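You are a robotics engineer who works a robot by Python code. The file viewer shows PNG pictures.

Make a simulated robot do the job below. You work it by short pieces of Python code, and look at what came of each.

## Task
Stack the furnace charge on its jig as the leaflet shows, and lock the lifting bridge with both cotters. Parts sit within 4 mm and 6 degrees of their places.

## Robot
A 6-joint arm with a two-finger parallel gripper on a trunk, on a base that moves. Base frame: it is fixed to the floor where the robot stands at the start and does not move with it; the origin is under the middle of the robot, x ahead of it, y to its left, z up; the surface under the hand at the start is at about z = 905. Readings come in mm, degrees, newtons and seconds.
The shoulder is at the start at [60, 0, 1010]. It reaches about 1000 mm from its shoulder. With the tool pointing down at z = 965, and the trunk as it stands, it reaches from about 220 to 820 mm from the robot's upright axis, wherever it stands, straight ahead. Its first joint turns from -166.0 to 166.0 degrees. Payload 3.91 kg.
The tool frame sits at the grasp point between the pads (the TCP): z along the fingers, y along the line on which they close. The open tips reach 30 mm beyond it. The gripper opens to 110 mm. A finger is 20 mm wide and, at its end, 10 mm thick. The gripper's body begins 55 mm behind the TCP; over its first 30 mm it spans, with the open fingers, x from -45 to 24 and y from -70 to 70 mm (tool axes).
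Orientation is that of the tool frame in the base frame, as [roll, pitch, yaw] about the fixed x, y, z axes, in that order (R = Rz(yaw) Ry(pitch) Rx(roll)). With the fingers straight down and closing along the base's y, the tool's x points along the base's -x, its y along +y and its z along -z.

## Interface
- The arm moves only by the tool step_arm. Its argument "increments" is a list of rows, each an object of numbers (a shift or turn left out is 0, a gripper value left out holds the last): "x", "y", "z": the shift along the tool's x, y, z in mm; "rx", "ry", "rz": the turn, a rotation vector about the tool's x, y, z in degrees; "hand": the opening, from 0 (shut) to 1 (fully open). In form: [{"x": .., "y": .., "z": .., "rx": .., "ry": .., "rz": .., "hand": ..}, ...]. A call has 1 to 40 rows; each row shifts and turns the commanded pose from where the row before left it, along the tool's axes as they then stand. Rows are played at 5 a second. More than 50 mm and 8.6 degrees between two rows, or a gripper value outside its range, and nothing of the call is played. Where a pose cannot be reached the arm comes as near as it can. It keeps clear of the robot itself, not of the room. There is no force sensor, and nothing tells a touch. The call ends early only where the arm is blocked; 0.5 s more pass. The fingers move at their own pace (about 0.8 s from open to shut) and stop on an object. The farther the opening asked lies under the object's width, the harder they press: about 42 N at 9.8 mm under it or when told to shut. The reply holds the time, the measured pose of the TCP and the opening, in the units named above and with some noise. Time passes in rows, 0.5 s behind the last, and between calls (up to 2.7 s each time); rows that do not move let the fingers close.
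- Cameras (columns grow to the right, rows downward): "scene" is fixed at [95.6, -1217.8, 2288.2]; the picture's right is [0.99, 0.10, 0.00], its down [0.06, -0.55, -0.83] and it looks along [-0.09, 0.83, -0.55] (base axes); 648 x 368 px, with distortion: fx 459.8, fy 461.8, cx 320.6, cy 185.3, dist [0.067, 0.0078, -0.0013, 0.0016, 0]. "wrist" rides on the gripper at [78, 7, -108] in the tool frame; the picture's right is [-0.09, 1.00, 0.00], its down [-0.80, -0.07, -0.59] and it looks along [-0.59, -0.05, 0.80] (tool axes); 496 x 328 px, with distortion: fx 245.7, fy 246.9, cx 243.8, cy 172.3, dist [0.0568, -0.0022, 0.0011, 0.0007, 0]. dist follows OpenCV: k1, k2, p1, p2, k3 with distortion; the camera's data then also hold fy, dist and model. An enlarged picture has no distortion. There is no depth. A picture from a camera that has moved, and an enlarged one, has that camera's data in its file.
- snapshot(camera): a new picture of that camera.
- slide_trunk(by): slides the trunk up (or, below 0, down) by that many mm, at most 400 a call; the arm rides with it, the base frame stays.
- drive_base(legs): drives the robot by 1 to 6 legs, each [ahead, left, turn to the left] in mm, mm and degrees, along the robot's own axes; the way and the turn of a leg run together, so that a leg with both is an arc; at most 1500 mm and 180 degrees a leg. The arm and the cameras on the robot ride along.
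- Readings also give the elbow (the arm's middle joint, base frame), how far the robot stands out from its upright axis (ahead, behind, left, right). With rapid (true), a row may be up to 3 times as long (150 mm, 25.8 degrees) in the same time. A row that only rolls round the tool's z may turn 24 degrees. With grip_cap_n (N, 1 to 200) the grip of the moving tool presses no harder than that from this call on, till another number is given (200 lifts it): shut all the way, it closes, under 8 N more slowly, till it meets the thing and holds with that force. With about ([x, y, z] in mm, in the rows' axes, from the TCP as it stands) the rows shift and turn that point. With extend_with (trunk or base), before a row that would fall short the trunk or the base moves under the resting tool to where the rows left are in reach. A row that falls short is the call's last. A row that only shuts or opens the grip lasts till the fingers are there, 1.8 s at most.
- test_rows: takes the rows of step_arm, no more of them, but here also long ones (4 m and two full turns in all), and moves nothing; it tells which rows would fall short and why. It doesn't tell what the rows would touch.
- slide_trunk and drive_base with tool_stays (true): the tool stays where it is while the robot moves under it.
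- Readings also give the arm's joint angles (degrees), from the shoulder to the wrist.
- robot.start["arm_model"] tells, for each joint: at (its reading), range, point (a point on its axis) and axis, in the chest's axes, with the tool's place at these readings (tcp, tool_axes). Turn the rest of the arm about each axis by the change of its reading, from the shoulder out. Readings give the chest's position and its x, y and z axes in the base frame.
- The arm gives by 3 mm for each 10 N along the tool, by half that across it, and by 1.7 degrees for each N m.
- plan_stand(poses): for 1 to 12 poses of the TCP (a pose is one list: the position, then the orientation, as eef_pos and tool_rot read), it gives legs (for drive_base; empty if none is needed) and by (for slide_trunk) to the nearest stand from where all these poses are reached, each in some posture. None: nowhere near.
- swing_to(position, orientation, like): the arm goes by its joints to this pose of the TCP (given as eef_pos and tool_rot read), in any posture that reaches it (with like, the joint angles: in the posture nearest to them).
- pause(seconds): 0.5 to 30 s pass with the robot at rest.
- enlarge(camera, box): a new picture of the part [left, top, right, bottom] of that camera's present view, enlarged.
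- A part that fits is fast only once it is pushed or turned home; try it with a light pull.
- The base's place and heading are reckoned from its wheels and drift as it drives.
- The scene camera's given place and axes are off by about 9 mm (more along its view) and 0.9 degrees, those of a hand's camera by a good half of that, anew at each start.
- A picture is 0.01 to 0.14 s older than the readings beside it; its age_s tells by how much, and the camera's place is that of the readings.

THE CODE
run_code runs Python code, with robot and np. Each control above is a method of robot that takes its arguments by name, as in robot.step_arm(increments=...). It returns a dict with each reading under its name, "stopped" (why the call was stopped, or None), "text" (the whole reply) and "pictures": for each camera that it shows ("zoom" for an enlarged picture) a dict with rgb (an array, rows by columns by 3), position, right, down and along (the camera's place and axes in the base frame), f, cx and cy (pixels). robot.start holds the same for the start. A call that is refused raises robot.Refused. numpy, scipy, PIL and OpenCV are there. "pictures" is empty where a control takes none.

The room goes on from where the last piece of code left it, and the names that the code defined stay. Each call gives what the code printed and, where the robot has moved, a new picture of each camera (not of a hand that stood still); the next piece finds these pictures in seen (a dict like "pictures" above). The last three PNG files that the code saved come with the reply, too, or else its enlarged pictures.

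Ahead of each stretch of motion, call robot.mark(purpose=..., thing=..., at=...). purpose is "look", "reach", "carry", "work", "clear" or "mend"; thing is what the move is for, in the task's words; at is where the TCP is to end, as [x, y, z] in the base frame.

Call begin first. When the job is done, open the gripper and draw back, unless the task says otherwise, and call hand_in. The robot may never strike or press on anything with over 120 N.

Request:
begin()

```text
The code runs in /workdir/runs/start0.
clock: 0.0
eef_pos: [373.4, 613.3, 1181.8]
tool_rot: [-180.0, 0.0, -180.0]
grip_width: 110.0
joint angles: [-68.3, 57.4, 0.0, 7.7, 0.0, 114.8, 68.3]
elbow: [184.7, 313.6, 1284.1]
trunk travel left (down, up): [-425.0, 115.0]
robot x, y, heading: [4.1, -0.5, -0.3]
stands out: [420.0, 280.0, 690.0, 280.0]
chest position: [0.9, 2.2, 1010.0]
chest axes: [[1.0, 0.0, -0.0005], [0.0, 1.0, -0.0023], [0.0005, 0.0023, 1.0]]
at 0 s; pictures: scene, wrist
```

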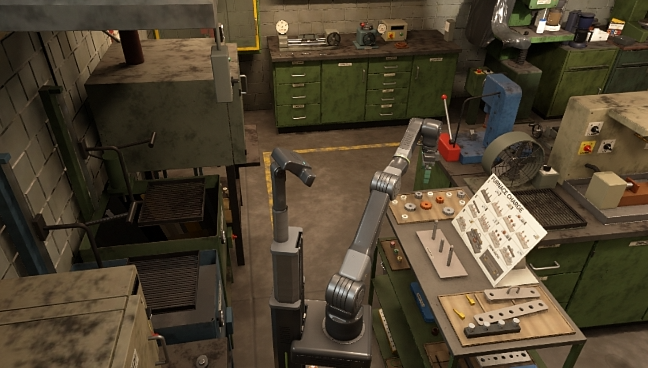

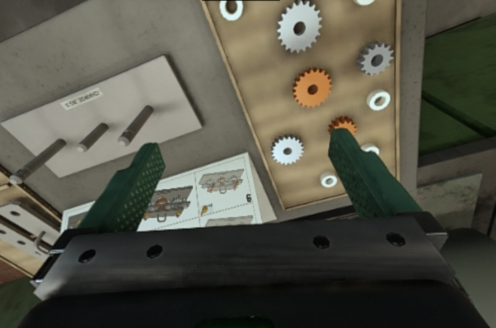

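```python
from PIL import Image
import numpy as np
print(robot.start.keys())
print(robot.start['arm_model'])
def save(p,name,scale=1):
    im=Image.fromarray(np.asarray(p['rgb']).astype(np.uint8))
    if scale!=1: im=im.resize((int(im.width*scale),int(im.height*scale)),Image.LANCZOS)
    im.save(name)
r=robot.enlarge(camera='scene',box=[445,165,555,295]); z=r['pictures']['zoom']; print({k:v for k,v in z.items() if k!='rgb'}, z['rgb'].shape); save(z,'a.png')
r=robot.enlarge(camera='scene',box=[380,180,490,290]); save(r['pictures']['zoom'],'b.png')
r=robot.enlarge(camera='scene',box=[430,270,590,368]); save(r['pictures']['zoom'],'c.png')
print(r['text'])
```

```text
dict_keys(['stopped', 'text', 'clock', 'eef_pos', 'tool_rot', 'grip_width', 'joint angles', 'elbow', 'trunk travel left (down, up)', 'robot x, y, heading', 'stands out', 'chest position', 'chest axes', 'pictures', 'arm_model'])
{'at': [-68.32, 57.44, 0.0, 7.68, 0.03, 114.8, 68.32], 'range': [[-164.0, 164.0], [-84.0, 118.0], [0.0, 0.0], [2.0, 152.0], [-164.0, 164.0], [-115.0, 115.0], [-172.0, 172.0]], 'point': [[59.6, -1.9, -179.9], [59.5, -2.4, 0.1], [99.6, 98.5, 69.8], [183.3, 308.8, 274.5], [229.7, 425.5, 277.9], [372.2, 607.6, 381.3], [372.2, 607.8, 311.3]], 'axis': [[0.0005, 0.0023, -1.0], [-0.9293, 0.3694, 0.0004], [0.0, 0.0, 0.0], [-0.9293, 0.3694, 0.0004], [0.3349, 0.8421, 0.4228], [-0.9294, 0.3692, 0.0009], [0.0006, 0.0037, -1.0]], 'slides': [False, False, False, False, False, False, False], 'tcp': [372.3, 608.3, 176.3], 'tool_axes': [[-1.0, -0.0002, -0.0006], [-0.0002, 1.0, 0.0037], [0.0006, 0.0037, -1.0]]}
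{'position': array([   95.6, -1217.8,  2288.2]), 'right': array([0.9945, 0.1046, 0.    ]), 'down': array([ 0.0579, -0.5508, -0.8326]), 'along': array([-0.0871,  0.8281, -0.5538]), 'f': 1332.5, 'cx': -187.6, 'cy': 58.0, 'age_s': 0.07} (372, 648, 3)
3.83 times; it has an f, cx and cy of its own
at 0 s; pictures: a.png, b.png, c.png
```

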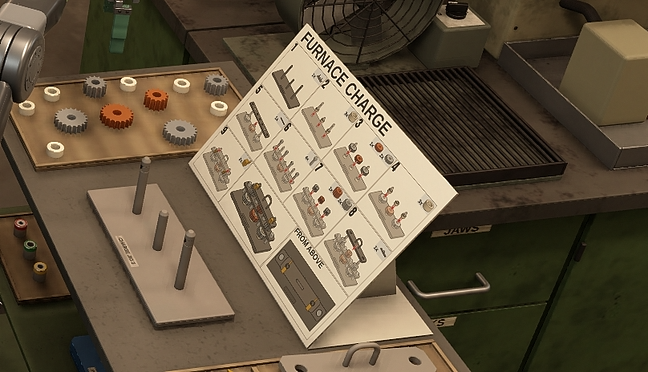

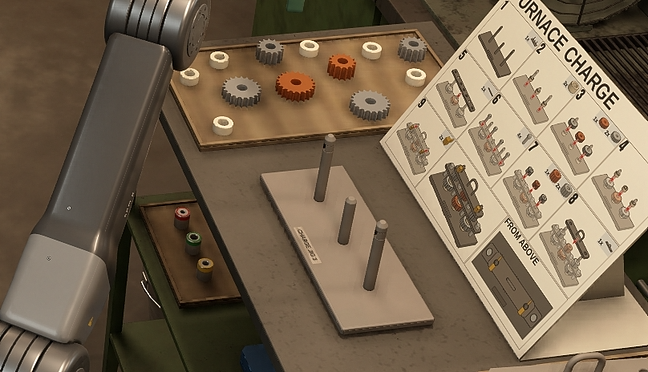

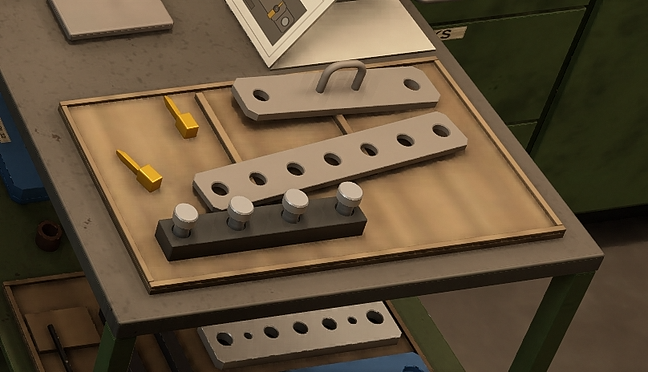

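```python
def zoom(cam,box,name=None,scale=1):
    r=robot.enlarge(camera=cam,box=box); z=r['pictures']['zoom']
    if name: save(z,name,scale)
    return z
Z1=zoom('scene',[460,172,540,220],'a.png',2)
Z2=zoom('scene',[450,200,550,256],'b.png',2)
Z3=zoom('scene',[450,232,550,290],'c.png',2)
```

```text
at 0 s; pictures: a.png, b.png, c.png
```

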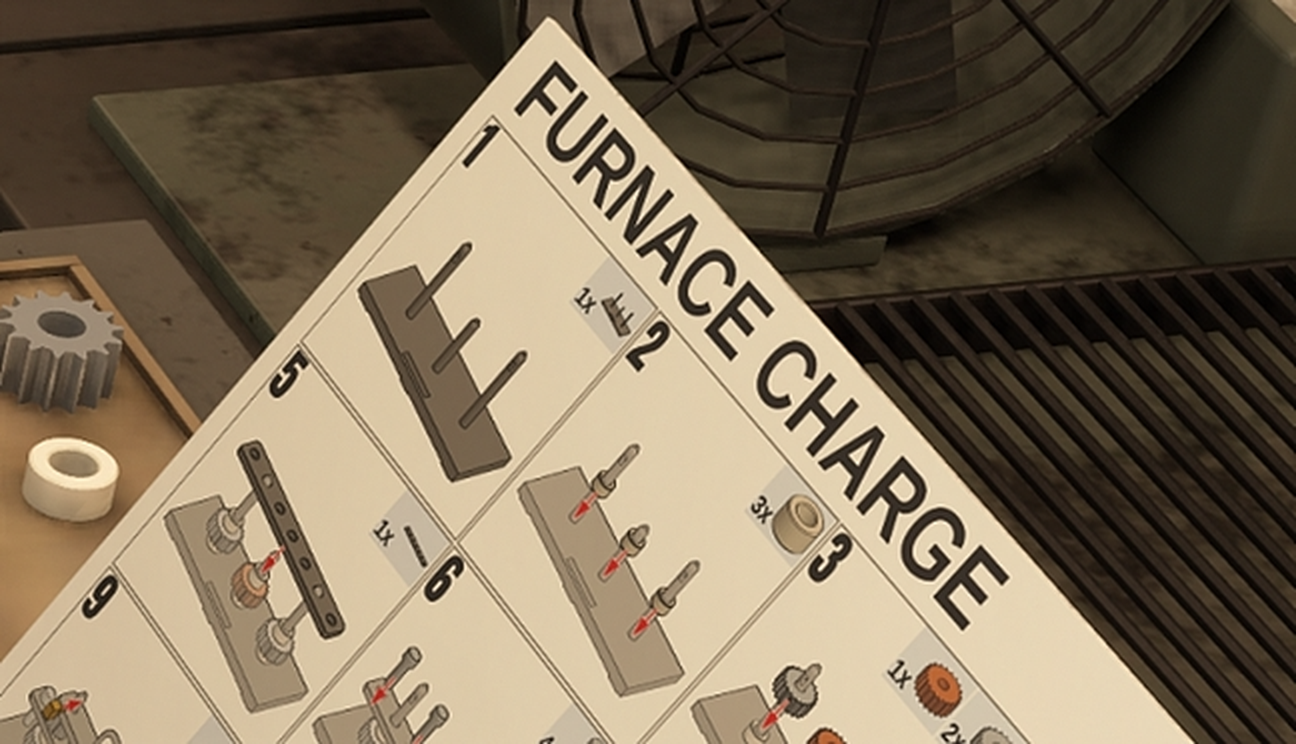

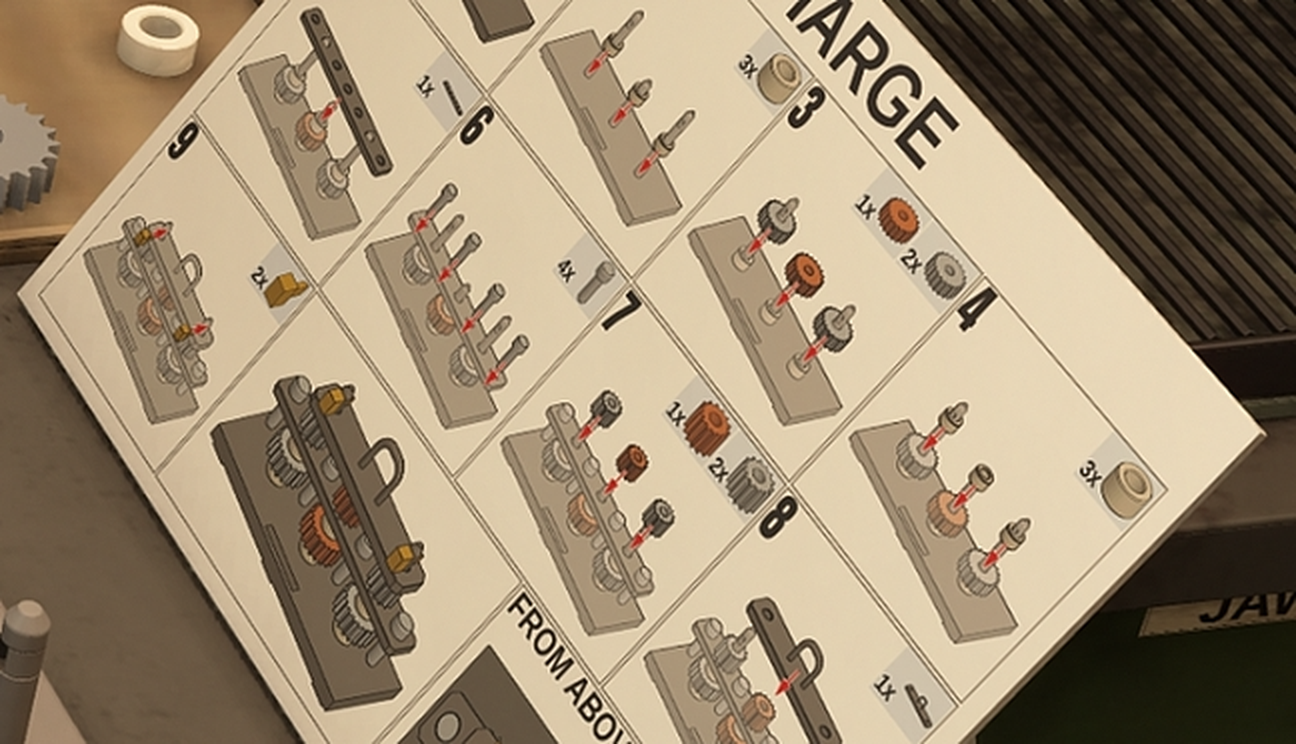

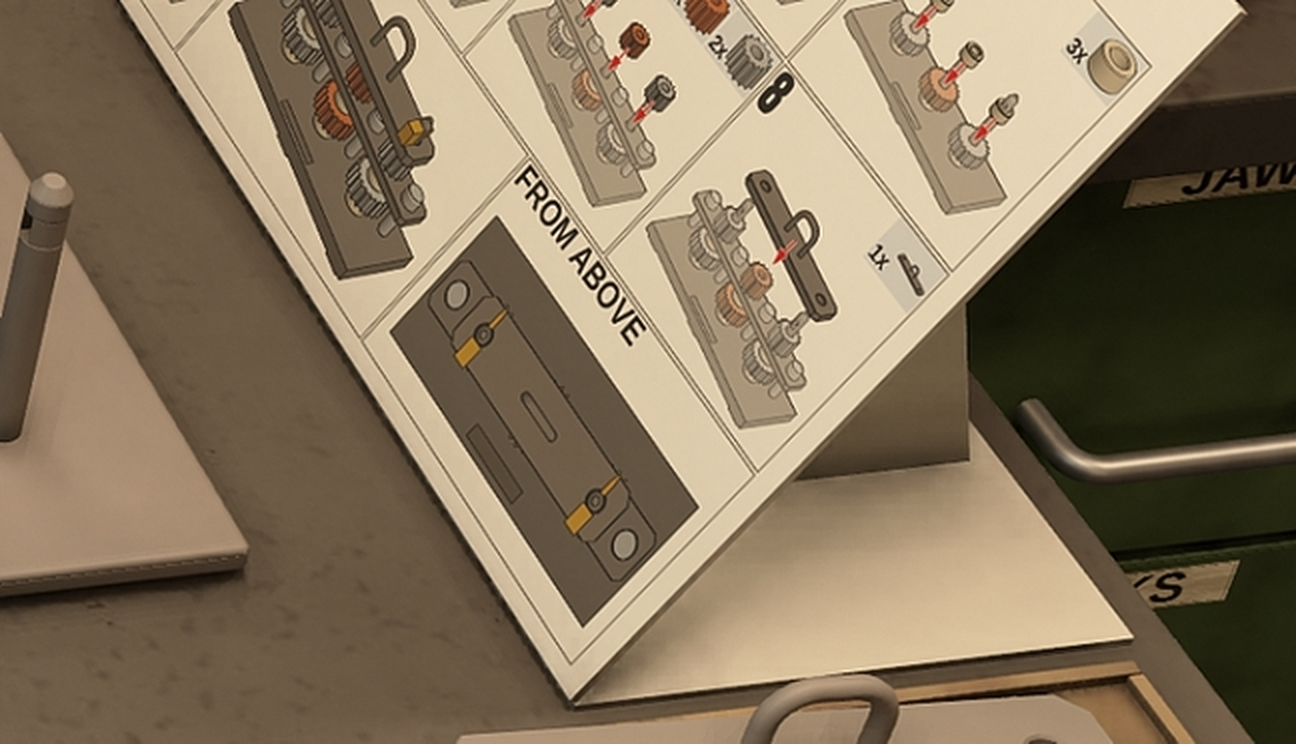

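```python
import cv2
def proj(p,X):
    X=np.asarray(X,float); d=X-p['position']
    x=d@p['right']; y=d@p['down']; z=d@p['along']
    return np.stack([p['cx']+p['f']*x/z,p['cy']+p['f']*y/z],-1)
def ray(p,uv):
    uv=np.asarray(uv,float)
    d=((uv[...,0:1]-p['cx'])/p['f'])*p['right']+((uv[...,1:2]-p['cy'])/p['f'])*p['down']+p['along']
    return d/np.linalg.norm(d,axis=-1,keepdims=True)
def onz(p,uv,z):
    d=ray(p,uv); t=(z-p['position'][2])/d[...,2:3]; return p['position']+t*d
print({k:v for k,v in Z1.items() if k!='rgb'})
print({k:v for k,v in robot.start['pictures']['scene'].items() if k!='rgb'})
print({k:v for k,v in robot.start['pictures']['wrist'].items() if k!='rgb'})
# mosaic
tiles=[]
for x0 in (445,480):
  for y0 in (165,200,235):
    tiles.append(zoom('scene',[x0,y0,x0+108,y0+61]))
print([(t['f'],t['cx'],t['cy'],t['rgb'].shape) for t in tiles])
F=2760
def mosaic(tiles,F,x0,y0,W,H):
    acc=np.zeros((H,W,3));w=np.zeros((H,W,1))
    for t in tiles:
        s=F/t['f']
        M=np.array([[s,0,-t['cx']*s-x0],[0,s,-t['cy']*s-y0]])
        im=cv2.warpAffine(t['rgb'].astype(np.float32),M,(W,H),flags=cv2.INTER_CUBIC)
        m=np.zeros(t['rgb'].shape[:2],np.float32); m[3:-3,3:-3]=1
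        m=cv2.warpAffine(m,M,(W,H))[...,None]
        acc+=im*m;w+=m
    return np.clip(acc/np.maximum(w,1e-6),0,255).astype(np.uint8)
mo=mosaic(tiles,F,740,-130,850,820)
Image.fromarray(mo).save('a.png')
```

```text
{'position': array([   95.6, -1217.8,  2288.2]), 'right': array([0.9945, 0.1046, 0.    ]), 'down': array([ 0.0579, -0.5508, -0.8326]), 'along': array([-0.0871,  0.8281, -0.5538]), 'f': 3610.0, 'cx': -1065.7, 'cy': 102.5, 'age_s': 0.07}
{'position': array([   95.6, -1217.8,  2288.2]), 'right': array([0.9945, 0.1046, 0.    ]), 'down': array([ 0.0579, -0.5508, -0.8326]), 'along': array([-0.0871,  0.8281, -0.5538]), 'f': 459.8, 'cx': 320.6, 'cy': 185.3, 'fy': 461.8, 'dist': array([ 0.067 ,  0.0078, -0.0013,  0.0016,  0.    ]), 'model': 'radial', 'age_s': 0.07}
{'position': array([ 295.1,  621.5, 1290.4]), 'right': array([ 0.0883,  0.9961, -0.0014]), 'down': array([ 0.8007, -0.0701,  0.595 ]), 'along': array([ 0.5926, -0.0537, -0.8037]), 'f': 245.7, 'cx': 243.8, 'cy': 172.3, 'fy': 246.9, 'dist': array([ 0.0568, -0.0022,  0.0011,  0.0007,  0.    ]), 'model': 'radial', 'age_s': 0.028}
[(2833.4, -759.5, 123.6, (372, 648, 3)), (2833.4, -759.0, -89.4, (372, 648, 3)), (2826.0, -754.9, -299.6, (372, 648, 3)), (2844.5, -971.2, 123.2, (372, 648, 3)), (2844.5, -970.5, -89.7, (372, 648, 3)), (2829.7, -962.3, -298.6, (372, 648, 3))]
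at 0 s; pictures: a.png
```

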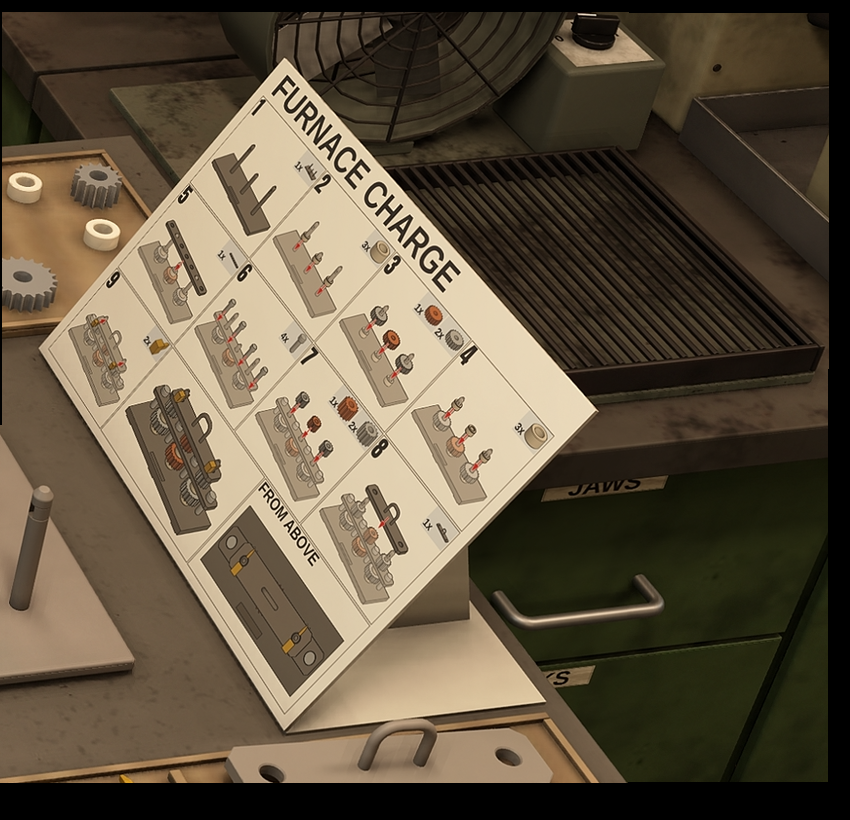

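```python
src=np.float32([[285,58],[599,409],[286,731],[39,347]])
W,H=1500,1150
M=cv2.getPerspectiveTransform(src,np.float32([[0,0],[W,0],[W,H],[0,H]]))
flat=cv2.warpPerspective(mo,M,(W,H),flags=cv2.INTER_CUBIC)
Image.fromarray(flat).save('a.png')
PM=dict(tiles[0]); PM['f']=F; PM['cx']=-740; PM['cy']=130
for uv in [(286,731),(39,347),(545,704),(133,667)]:
    print(onz(PM,uv,905))
```

```text
[651.06615729 187.8735164  905.        ]
[538.18507014 601.08170389 905.        ]
[833.78295965 232.55205782 905.        ]
[556.92109892 239.26376899 905.        ]
at 0 s; pictures: a.png
```

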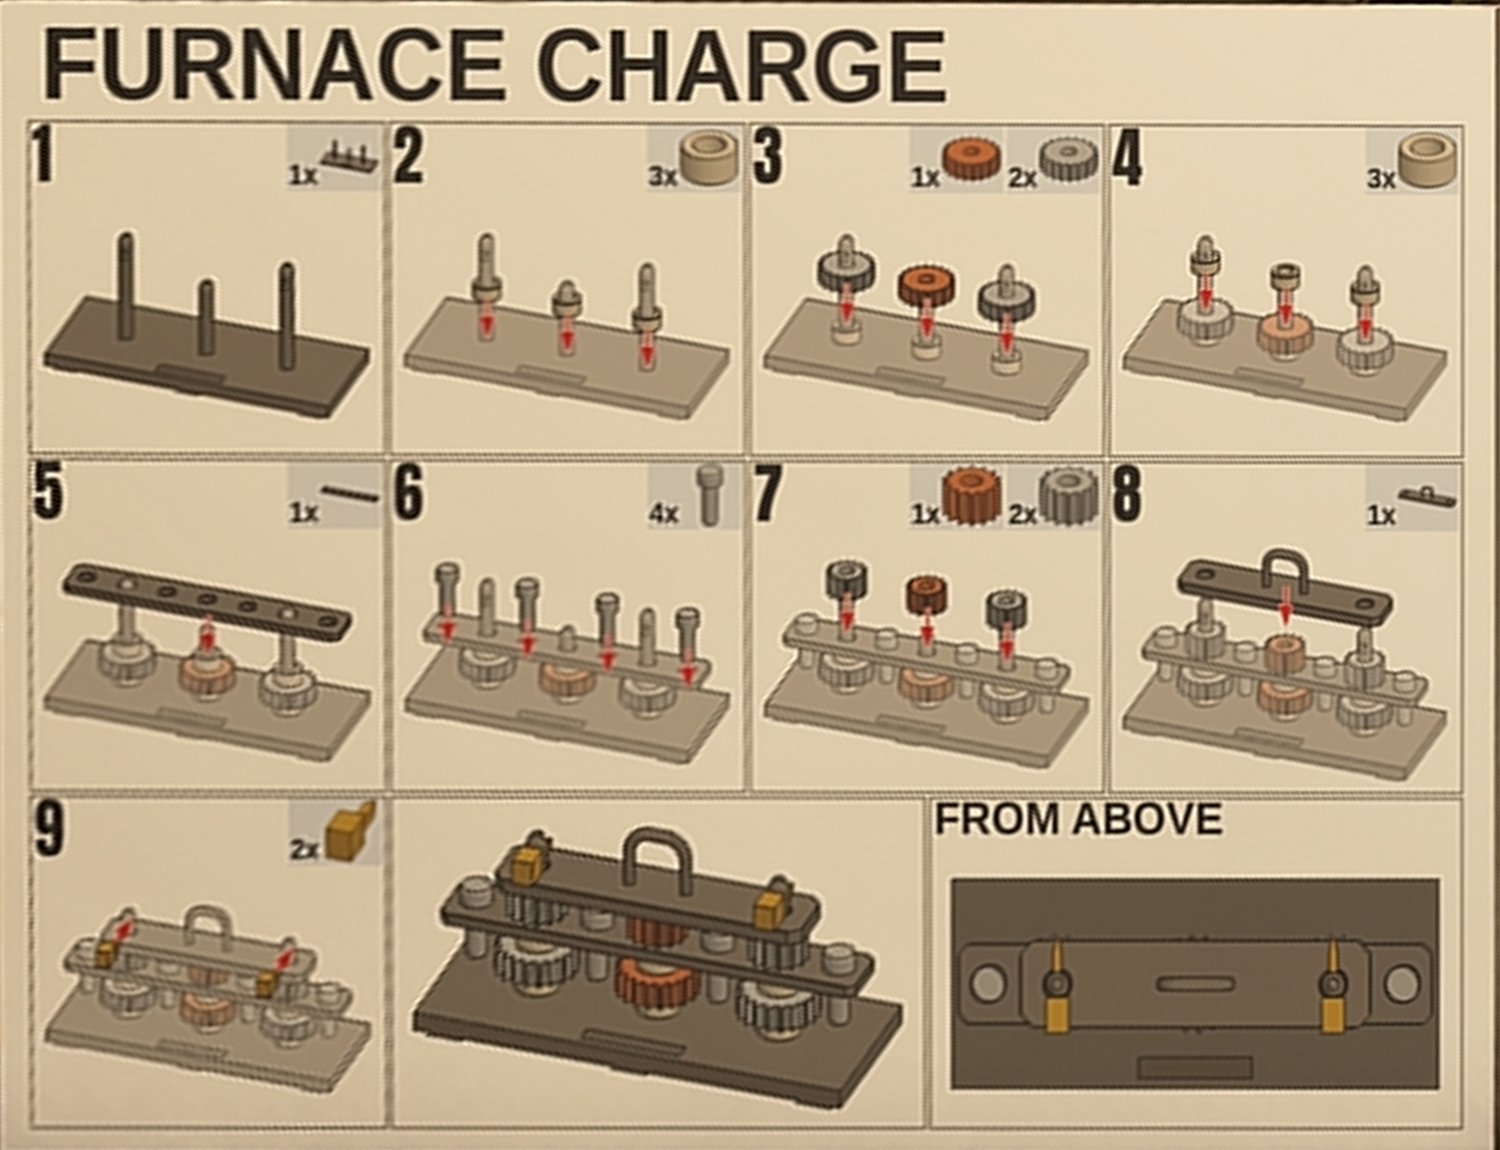

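```python
S1=zoom('scene',[380,178,478,234],'a.png',2)
S2=zoom('scene',[395,218,493,284],'b.png',2)
S3=zoom('scene',[440,280,548,345],'c.png',2)
```

```text
at 0 s; pictures: a.png, b.png, c.png
```

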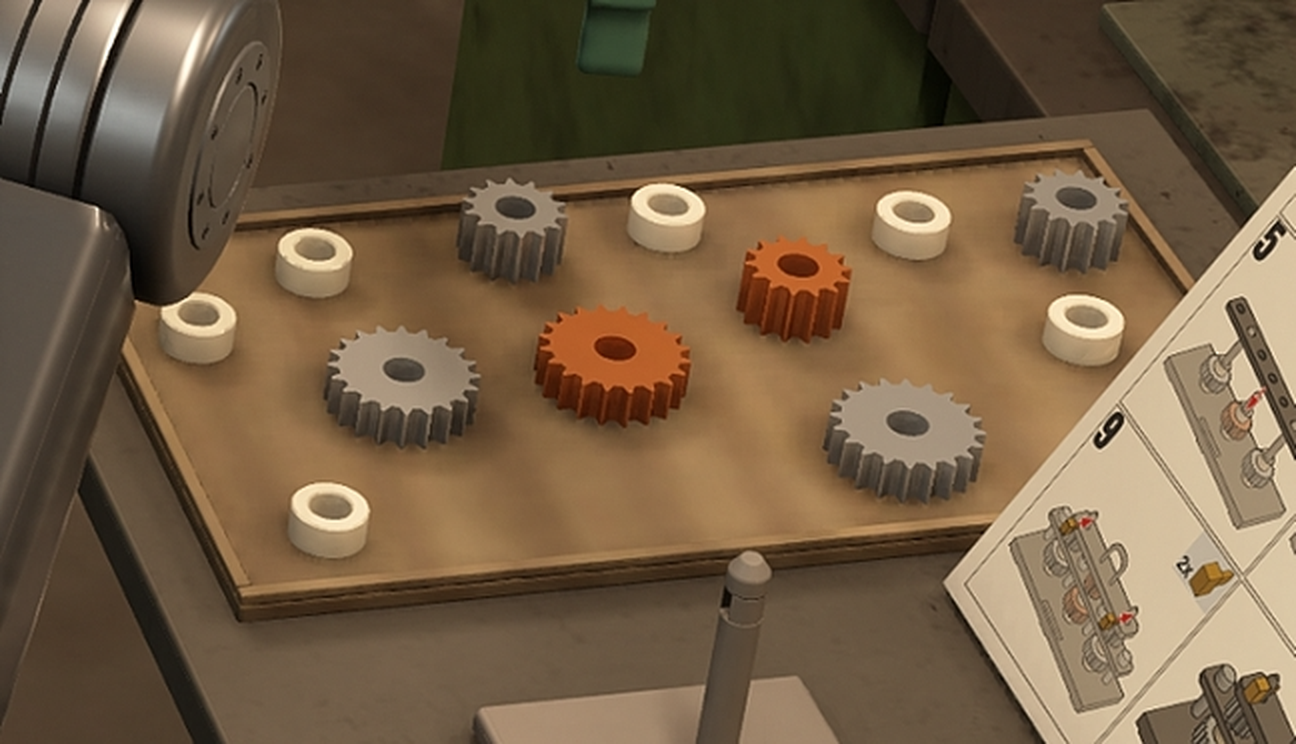

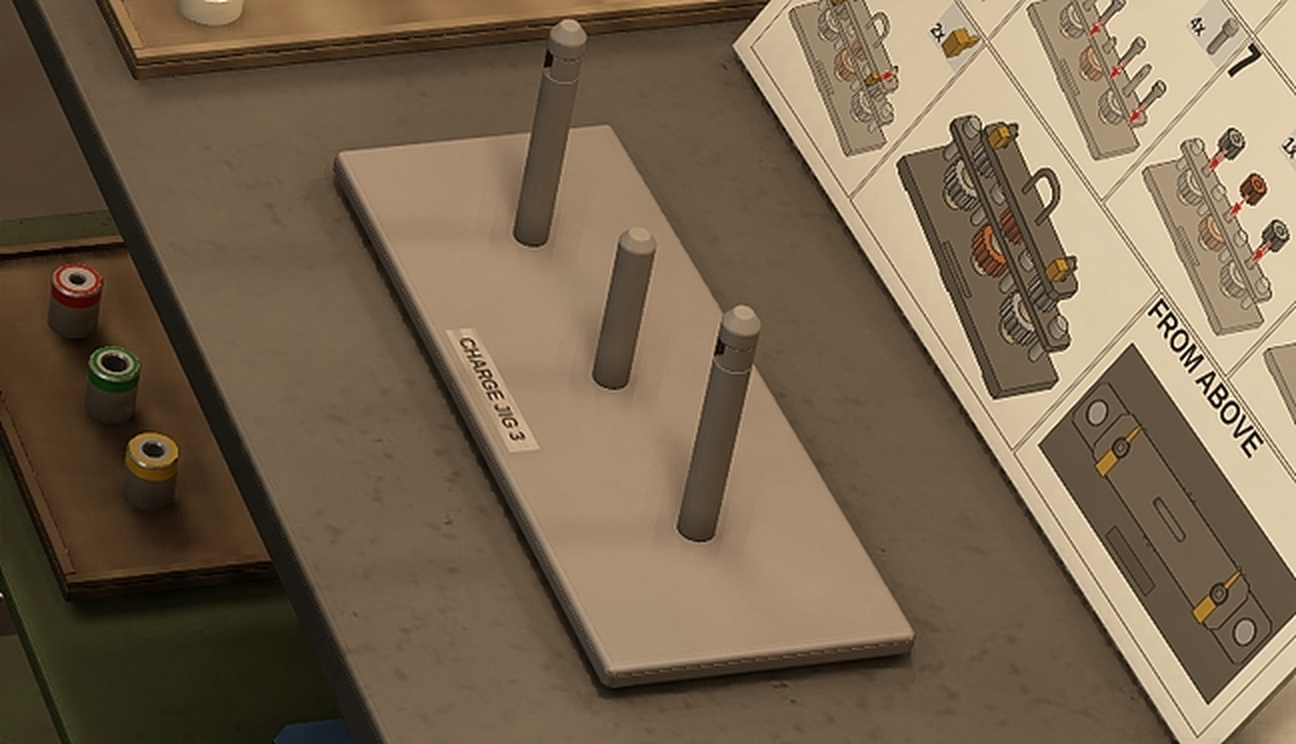

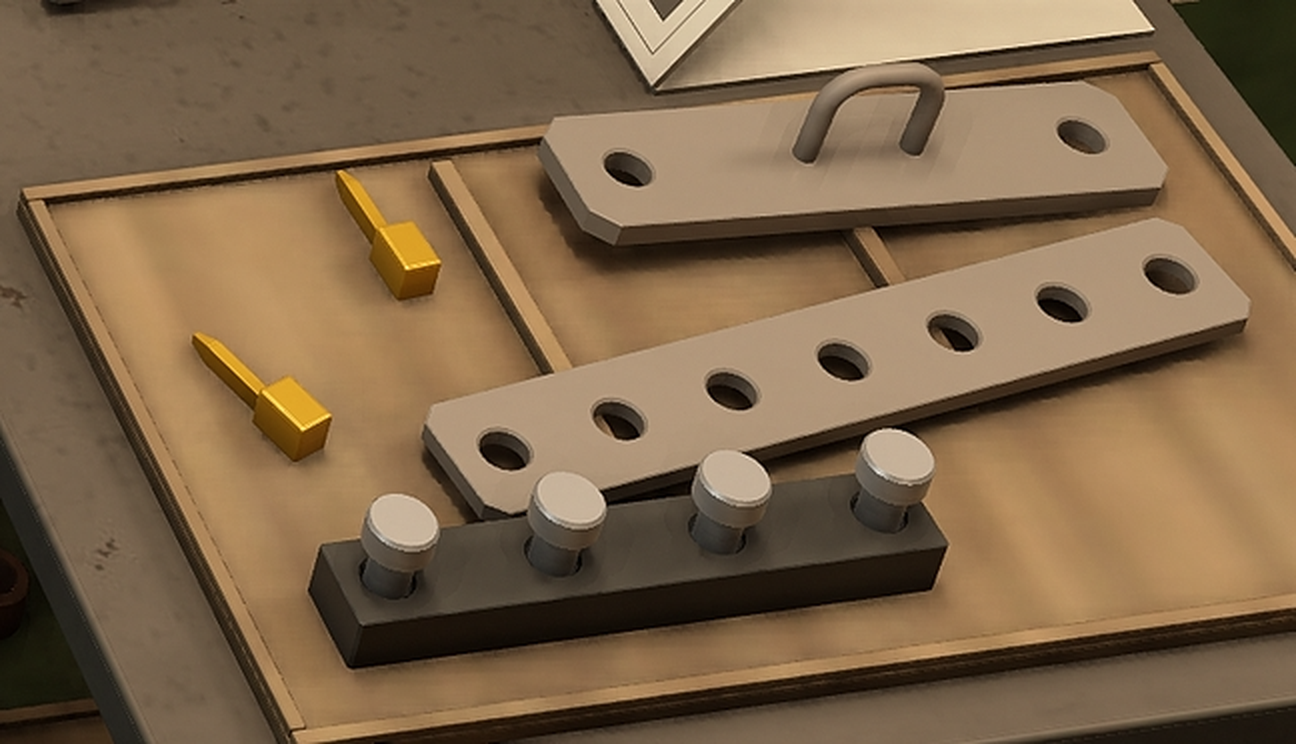

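```python
W1=zoom('wrist',[200,0,440,215],'a.png',2)
W2=zoom('wrist',[0,40,220,220],'b.png',2)
W0=zoom('wrist',[0,0,496,328],'c.png',2)
for w in (W0,W1,W2): print({k:v for k,v in w.items() if k!='rgb'},w['rgb'].shape)
```

```text
{'position': array([ 295.1,  621.5, 1290.4]), 'right': array([ 0.0883,  0.9961, -0.0014]), 'down': array([ 0.8007, -0.0701,  0.595 ]), 'along': array([ 0.5926, -0.0537, -0.8037]), 'f': 250.0, 'cx': 244.6, 'cy': 170.2, 'age_s': 0.028} (324, 496, 3)
{'position': array([ 295.1,  621.5, 1290.4]), 'right': array([ 0.0883,  0.9961, -0.0014]), 'down': array([ 0.8007, -0.0701,  0.595 ]), 'along': array([ 0.5926, -0.0537, -0.8037]), 'f': 380.1, 'cx': 135.3, 'cy': 258.7, 'age_s': 0.028} (324, 496, 3)
{'position': array([ 295.1,  621.5, 1290.4]), 'right': array([ 0.0883,  0.9961, -0.0014]), 'down': array([ 0.8007, -0.0701,  0.595 ]), 'along': array([ 0.5926, -0.0537, -0.8037]), 'f': 449.8, 'cx': 468.3, 'cy': 237.6, 'age_s': 0.028} (324, 496, 3)
at 0 s; pictures: a.png, b.png, c.png
```

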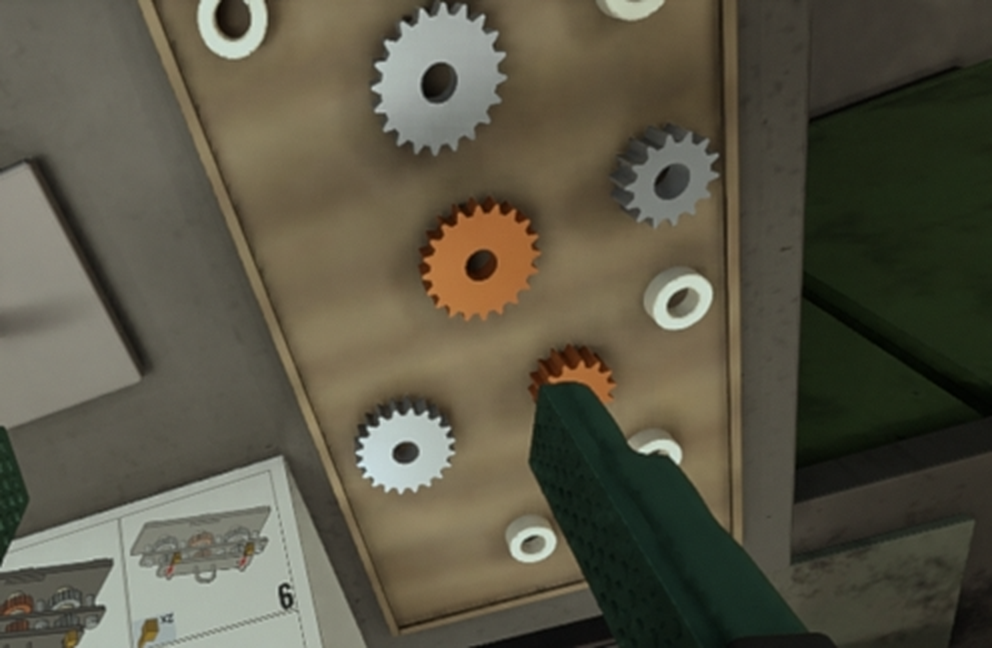

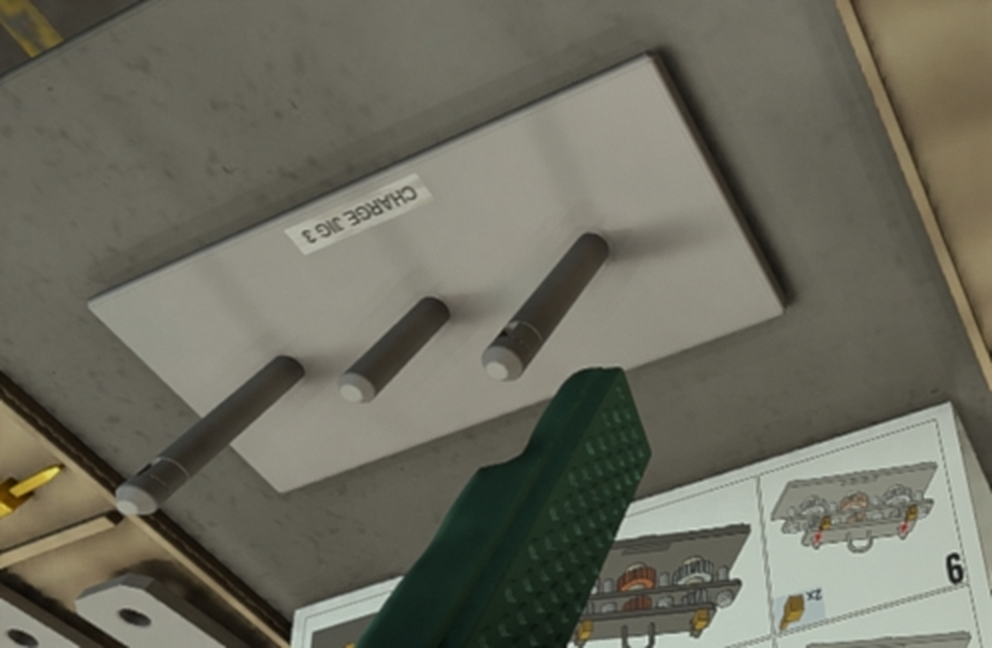

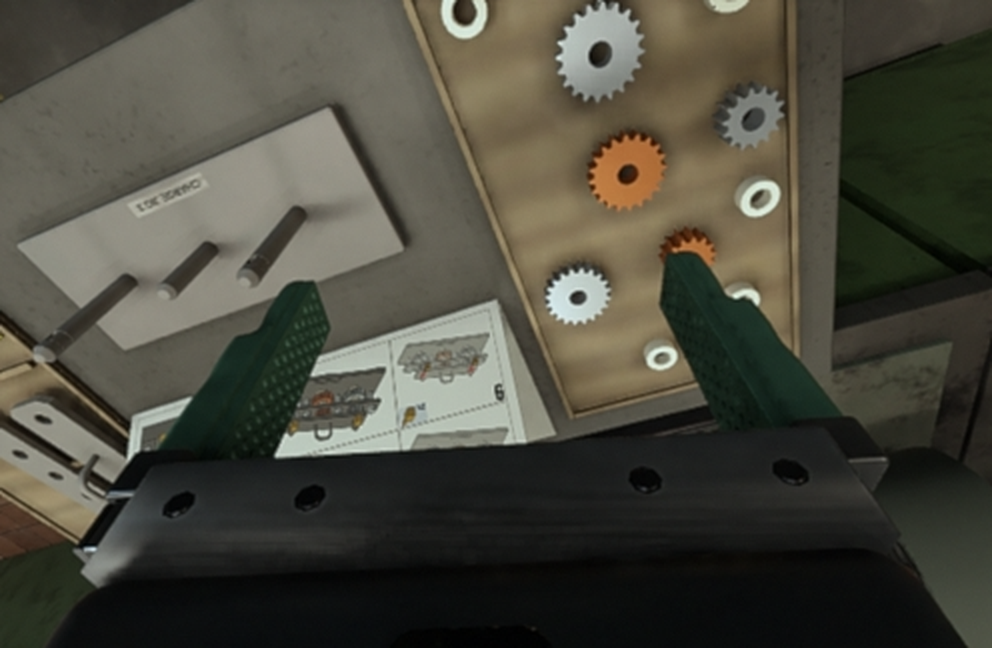

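```python
def tri(obs):
    A=np.zeros((3,3));b=np.zeros(3)
    for p,uv in obs:
        d=ray(p,uv);P=np.eye(3)-np.outer(d,d);A+=P;b+=P@p['position']
    X=np.linalg.solve(A,b)
    return X,[np.linalg.norm(np.cross(X-p['position'],ray(p,uv))) for p,uv in obs]
h=lambda u,v,s=2:((u+.5)/s-.5,(v+.5)/s-.5)
pairs={'A':(S1,(329,503),W1,(232,17)),'G1':(S1,(403,369),W1,(439,82)),'GO':(S1,(615,348),W1,(481,265)),'G2':(S1,(907,423),W1,(405,452)),'P1':(S1,(515,207),W1,(671,181)),'D':(S1,(666,204),W1,(682,303)),'F':(S1,(1084,316),W1,(532,543)),
't1':(S2,(568,27),W2,(498,368)),'t2':(S2,(637,234),W2,(352,394)),'t3':(S2,(742,313),W2,(128,505)),
'c1':(S2,(337,153),W2,(650,53)),'c2':(S2,(610,125),W2,(783,313)),'c3':(S2,(914,634),W2,(283,491)),'c4':(S2,(607,672),W2,(88,303))}
np.set_printoptions(precision=1,suppress=True,linewidth=150)
for k,(a,ua,b,ub) in pairs.items():
    X,e=tri([(a,h(*ua)),(b,h(*ub))]);print(k,X,np.round(e,1))
for k,uv,z in [('cot1',(408,245),930),('cot1tip',(342,174),922),('cot2',(293,402),930),('cot2tip',(196,337),922),('bh1',(628,168),930),('bh2',(1082,135),930),('ph1',(505,449),930),('ph7',(1170,274),930),('pin1',(402,519),955),('pin4',(896,454),955)]:
    print(k,onz(S3,h(*uv),z))
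```

```text
A [314.5 603.3 920.8] [0.7 0.7]
G1 [345.4 687.9 922.2] [1.1 1.1]
GO [426.  712.1 920.2] [1.3 1.3]
G2 [530.8 677.4 918.3] [1.2 1.2]
P1 [393.2 791.9 927.9] [1.5 1.5]
D [455.  815.3 917.5] [1.1 1.1]
F [607.9 759.2 914.5] [1.3 1.3]
t1 [ 437.3  455.9 1018.2] [0.9 0.9]
t2 [460.5 372.9 984.1] [0.1 0.1]
t3 [ 483.7  289.9 1017.8] [0.7 0.7]
c1 [362.3 502.5 910.2] [1.1 1.1]
c2 [477.1 533.1 909.8] [1.1 1.1]
c3 [557.8 244.7 907.2] [0.5 0.5]
c4 [443.1 212.5 908. ] [0.3 0.3]
cot1 [543.2  79.4 930. ]
cot1tip [528.5 117.6 922. ]
cot2 [494.7   6.5 930. ]
cot2tip [469.   38.5 922. ]
bh1 [623.9 122.8 930. ]
bh2 [782.7 154.9 930. ]
ph1 [560.1  -6.1 930. ]
ph7 [795.1  93.1 930. ]
pin1 [514.5 -60.2 955. ]
pin4 [674.6 -17.5 955. ]
at 0 s; pictures: none, as the robot has not moved
```

```python
H1=zoom('scene',[385,110,475,190],'a.png',2)
H2=zoom('scene',[250,220,500,368],'b.png',2)
S4=zoom('scene',[420,225,470,270],'c.png',2)
print(proj(H1,[373.4,613.3,1181.8])*2, proj(H1,[295.1,621.5,1290.4])*2, proj(H1,[373.4,613.3,1181.8+55])*2,proj(H1,[373.4,613.3,1181.8+205])*2,H1['f'])
U=np.array([np.cos(np.radians(15.6)),np.sin(np.radians(15.6)),0]);V=np.array([-U[1],U[0],0])
uv=lambda X:np.array([X@U,X@V,X[2]])
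for name,p,q,z in [('edge',S2,(20,0),898),('edge',S2,(360,744),898),('edge',S3,(0,430),898),('edge',S3,(140,740),898)]:
    print(name,uv(onz(p,h(*q),z)))
# leaflet: bottom corners on the table, top corners in the vertical side planes
bl=onz(PM,(39,347),900);br=onz(PM,(286,731),900);print(uv(bl),uv(br))
for q,b in (((285,58),bl),((599,409),br)):
    d=ray(PM,q);t=((b-PM['position'])@V)/(d@V);print(uv(PM['position']+t*d))
```

```text
[588.3 553.7] [448.7 342.1] [602.4 456.4] [643.  175.8] 2156.0
edge [390.7 523.6 898. ]
edge [386.2  75.1 898. ]
edge [394.1 -96.5 898. ]
edge [ 391.8 -220.9  898. ]
[683.3 440.1 900. ] [680.9  10.2 900. ]
[ 839.7  440.1 1160.7]
[ 837.3   10.2 1162.2]
at 0 s; pictures: a.png, b.png, c.png
```

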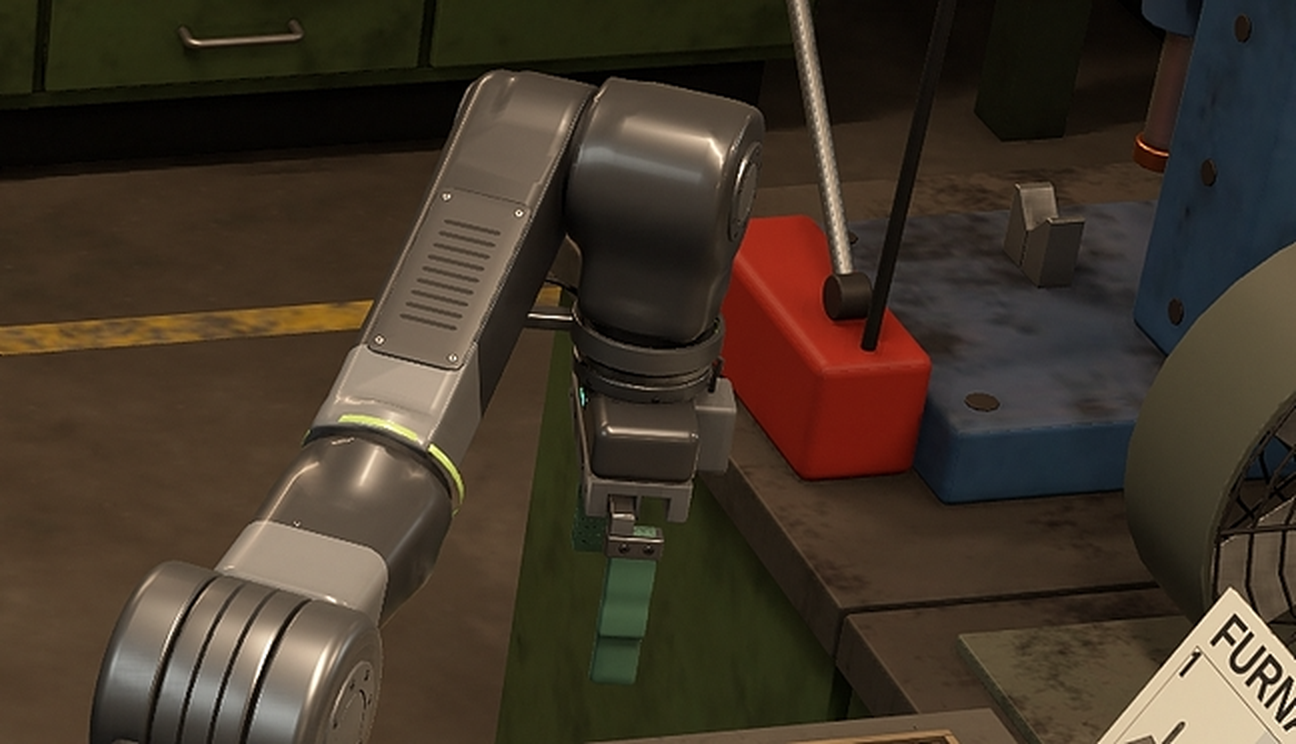

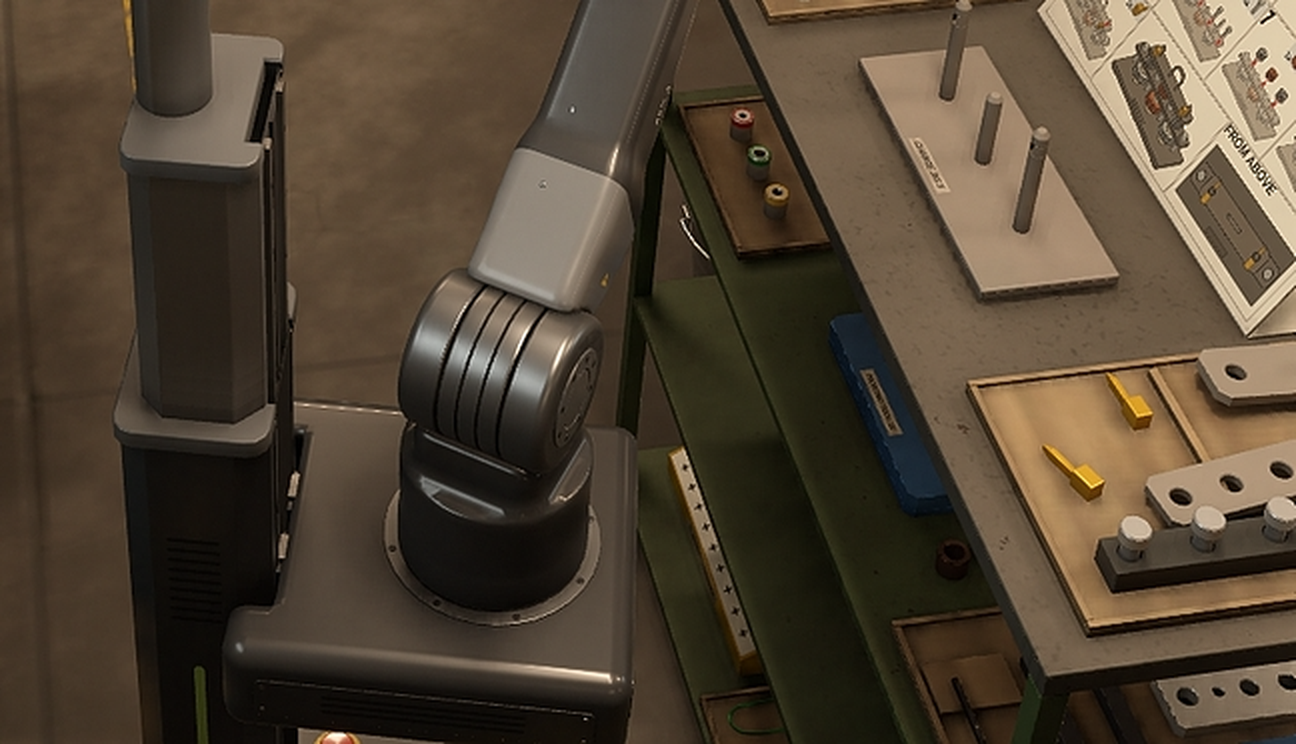

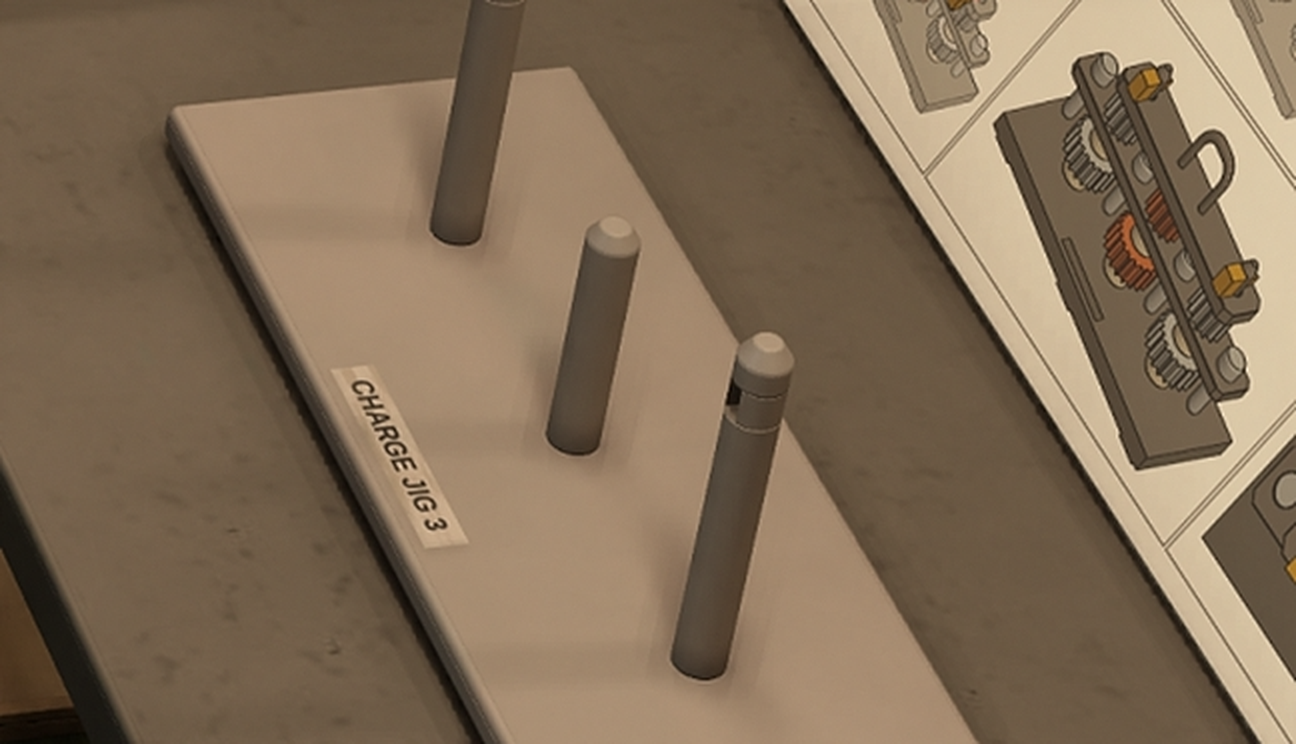

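```python
from scipy.spatial.transform import Rotation as Rot
from scipy.optimize import least_squares
AM=robot.start['arm_model']; q0=np.array(AM['at']); AP=np.array(AM['point']); AX=np.array(AM['axis']); RNG=np.array(AM['range'])
T0=np.array(AM['tcp']); R0=np.array(AM['tool_axes']).T
idx=[0,1,3,4,5,6]
def fk(q):
    p=T0.copy();R=R0.copy()
    for j in idx[::-1]:
        Rj=Rot.from_rotvec(AX[j]/np.linalg.norm(AX[j])*np.radians(q[j]-q0[j])).as_matrix()
        p=AP[j]+Rj@(p-AP[j]);R=Rj@R
    return p,R
def ik(p,R,qs):
    def f(x):
        q=np.zeros(7);q[idx]=x;pp,RR=fk(q)
        return np.r_[pp-p,300*Rot.from_matrix(RR@R.T).as_rotvec()]
    s=least_squares(f,np.clip(np.array(qs,float)[idx],RNG[idx,0]+.1,RNG[idx,1]-.1),bounds=(RNG[idx,0],RNG[idx,1]))
    q=np.zeros(7);q[idx]=s.x;return q,np.linalg.norm(s.fun)
Rz=lambda a:Rot.from_euler('z',a,degrees=True).as_matrix()
Ry=lambda a:Rot.from_euler('y',a,degrees=True).as_matrix()
Rx=lambda a:Rot.from_euler('x',a,degrees=True).as_matrix()
RD=np.diag([-1.,1,-1])
def Rt(yaw,tilt=0):  # yaw: where the hand faces (away from its camera); tilt>0: the body leans that way, camera comes over the fingers
    return Rz(yaw)@Ry(tilt)@RD
print(Rt(0,27))
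parts={}
for k,q,z in [('A',(329,503),920),('B',(198,312),920),('C',(314,247),920),('D',(666,204),920),('E',(912,212),920),('F',(1084,316),920),('G1',(403,369),920),('GO',(615,348),920),('G2',(907,423),920),('P1',(515,207),930),('PO',(798,265),930),('P2',(1074,198),930)]:
    parts[k]=uv(onz(S1,h(*q),z));print(k,parts[k])
sc=robot.start['pictures']['scene']
for q,z in [((228,250),800),((226,335),800),((245,165),900),((232,300),0)]:
    print(q,onz(sc,q,z))
def test(su,sv,dz):
    out=[]
    P=[(k,np.r_[parts[k][:2],940],None,0) for k in parts]+[(k+'up',np.r_[parts[k][:2],1040],None,0) for k in ('P2','F','E')]
    P+=[('post1',[543,321,1070],0,0),('post3',[543,149,1070],0,0),('post1t',[543,321,935],0,27),('post3t',[543,149,1070],0,27),('G2t',[693,510,935],25,27),('plate',[665,-140,940],7,0),('bridge',[715,-55,950],-4,0),('bridgeup',[715,-55,1080],-4,0),('pin4',[645,-198,975],0,0),('pin4up',[645,-198,1060],0,0),('cot2',[478,-127,940],113,0),('cot1',[544,-70,940],95,0)]
    for k,X,yaw,tilt in P:
        p=np.array(X,float)-[su,sv,1010+dz];az=np.degrees(np.arctan2(p[1],p[0]-60))
        if yaw is None: yaw=az
        q,e=ik(p,Rt(yaw,tilt),[-az,60,0,60,0,60,az-yaw]);out.append((k,q,e))
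    return out
for k,q,e in test(65,330,100): print(k,q,round(e,1))
```

```text
[[-0.9  0.  -0.5]
 [ 0.   1.   0. ]
 [ 0.5  0.  -0.9]]
A [466.2 497.3 920. ]
B [454.8 620.8 920. ]
C [512.  654.9 920. ]
D [657.2 660.1 920. ]
E [750.  638.9 920. ]
F [787.2 561.9 920. ]
G1 [519.9 572.4 920. ]
GO [603.5 571.9 920. ]
G2 [693.8 508.5 920. ]
P1 [592.1 654.4 930. ]
PO [685.7 598.9 930. ]
P2 [808.7 624.  930. ]
(228, 250) [-523.8  400.3  800. ]
(226, 335) [-396.7  -86.1  800. ]
(245, 165) [-584.1 1024.7  900. ]
(232, 300) [-698.6  797.1    0. ]
A [-36.2  38.7   0.  109.7  -0.2  31.7  10.2] 0.0
B [-50.1  42.9   0.   99.4  -0.1  37.9   8.7] 0.0
C [-47.6  47.9   0.   87.4  -0.1  44.7   7.6] 0.0
D [-37.9  59.1   0.   62.3  -0.1  58.7   6.2] 0.0
E [-31.8  67.5   0.   43.7  -0.1  68.9   5.5] 0.0
F [-24.8  68.1   0.   42.4  -0.1  69.6   5.5] 0.0
G1 [-39.8  44.6   0.   95.2  -0.1  40.3   8.4] 0.0
GO [-34.   50.5   0.   81.6  -0.1  48.1   7.2] 0.0
G2 [-23.9  55.9   0.   69.2  -0.1  54.9   6.5] 0.0
P1 [-41.5  53.4   0.   74.9  -0.1  51.7   6.8] 0.0
PO [-31.8  58.6   0.   63.4  -0.1  58.1   6.2] 0.0
P2 [-28.4  74.9   0.   27.6  -0.1  77.6   5.2] 0.0
P2up [-28.4  69.5   0.   22.7  -0.1  87.9   5.2] 0.0
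Fup [-24.8  61.7   0.   38.7  -0.1  79.7   5.5] 0.0
Eup [-31.8  61.1   0.   40.   -0.1  79.    5.5] 0.0
post1 [-8.1 26.1  0.  98.1 -0.1 55.8  8.2] 0.0
post3 [ 14.8  29.9   0.   92.   -0.2  58.1 -14.8] 0.0
post1t [-6.6 51.2  0.  86.3  3.1 69.5  4.8] 0.0
post3t [ 12.4  41.1   0.   78.1  -5.7  87.2 -10.7] 0.0
G2t [-24.2  68.4   0.   46.7  -0.5  91.9  -0.7] 0.0
plate [ 35.6  69.7   0.   38.7  -0.1  71.6 -42.6] 0.0
bridge [ 27.6  67.3   0.   42.   -0.1  70.6 -23.6] 0.0
bridgeup [ 27.6  59.9   0.   35.5  -0.1  84.6 -23.6] 0.0
pin4 [ 40.2  71.4   0.   28.9  -0.1  79.6 -40.2] 0.0
pin4up [ 40.2  67.4   0.   23.6  -0.1  89.  -40.2] 0.0
cot2 [  45.6   53.7    0.    73.8   -0.1   52.4 -158.6] 0.0
cot1 [  37.    54.     0.    73.3   -0.1   52.6 -131.9] 0.0
at 0 s; pictures: none, as the robot has not moved
```

```python
B2=lambda u,v,z:u*U+v*V+np.array([0,0,z])
Wstart=robot.start['pictures']['wrist']
robot.mark(purpose='reach',thing='first spacer',at=[373.4,613.3,1181.8])
r=robot.slide_trunk(by=90,tool_stays=True);print(r['text'])
r=robot.drive_base(legs=[[15,338,15.9]],tool_stays=True);print(r['text'])
last=r
```

```text
clock: 2.0
eef_pos: [373.0, 614.0, 1182.1]
tool_rot: [-180.0, -0.1, -180.0]
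grip_width: 110.0
joint angles: [-68.3, 54.2, 0.0, 28.1, 0.0, 97.7, 68.3]
elbow: [177.1, 299.0, 1388.0]
trunk travel left (down, up): [-515.0, 25.0]
robot x, y, heading: [4.1, -0.5, -0.3]
stands out: [420.0, 280.0, 683.0, 280.0]
chest position: [0.7, 3.3, 1098.3]
chest axes: [[1.0, 0.0, -0.0005], [0.0, 1.0, -0.0023], [0.0005, 0.0023, 1.0]]
clock: 9.3
eef_pos: [374.7, 620.4, 1182.6]
tool_rot: [179.9, 0.0, 179.9]
grip_width: 110.0
joint angles: [-29.7, 18.7, 0.0, 84.8, 0.0, 76.4, 45.4]
elbow: [88.6, 421.6, 1518.9]
trunk travel left (down, up): [-513.0, 27.0]
robot x, y, heading: [-34.3, 344.0, 15.8]
stands out: [515.0, 280.0, 280.0, 280.0]
chest position: [-29.9, 344.8, 1096.6]
chest axes: [[0.9629, 0.2697, -0.0007], [-0.2697, 0.9629, -0.0009], [0.0004, 0.0011, 1.0]]
at 9 s; pictures: scene, wrist
```

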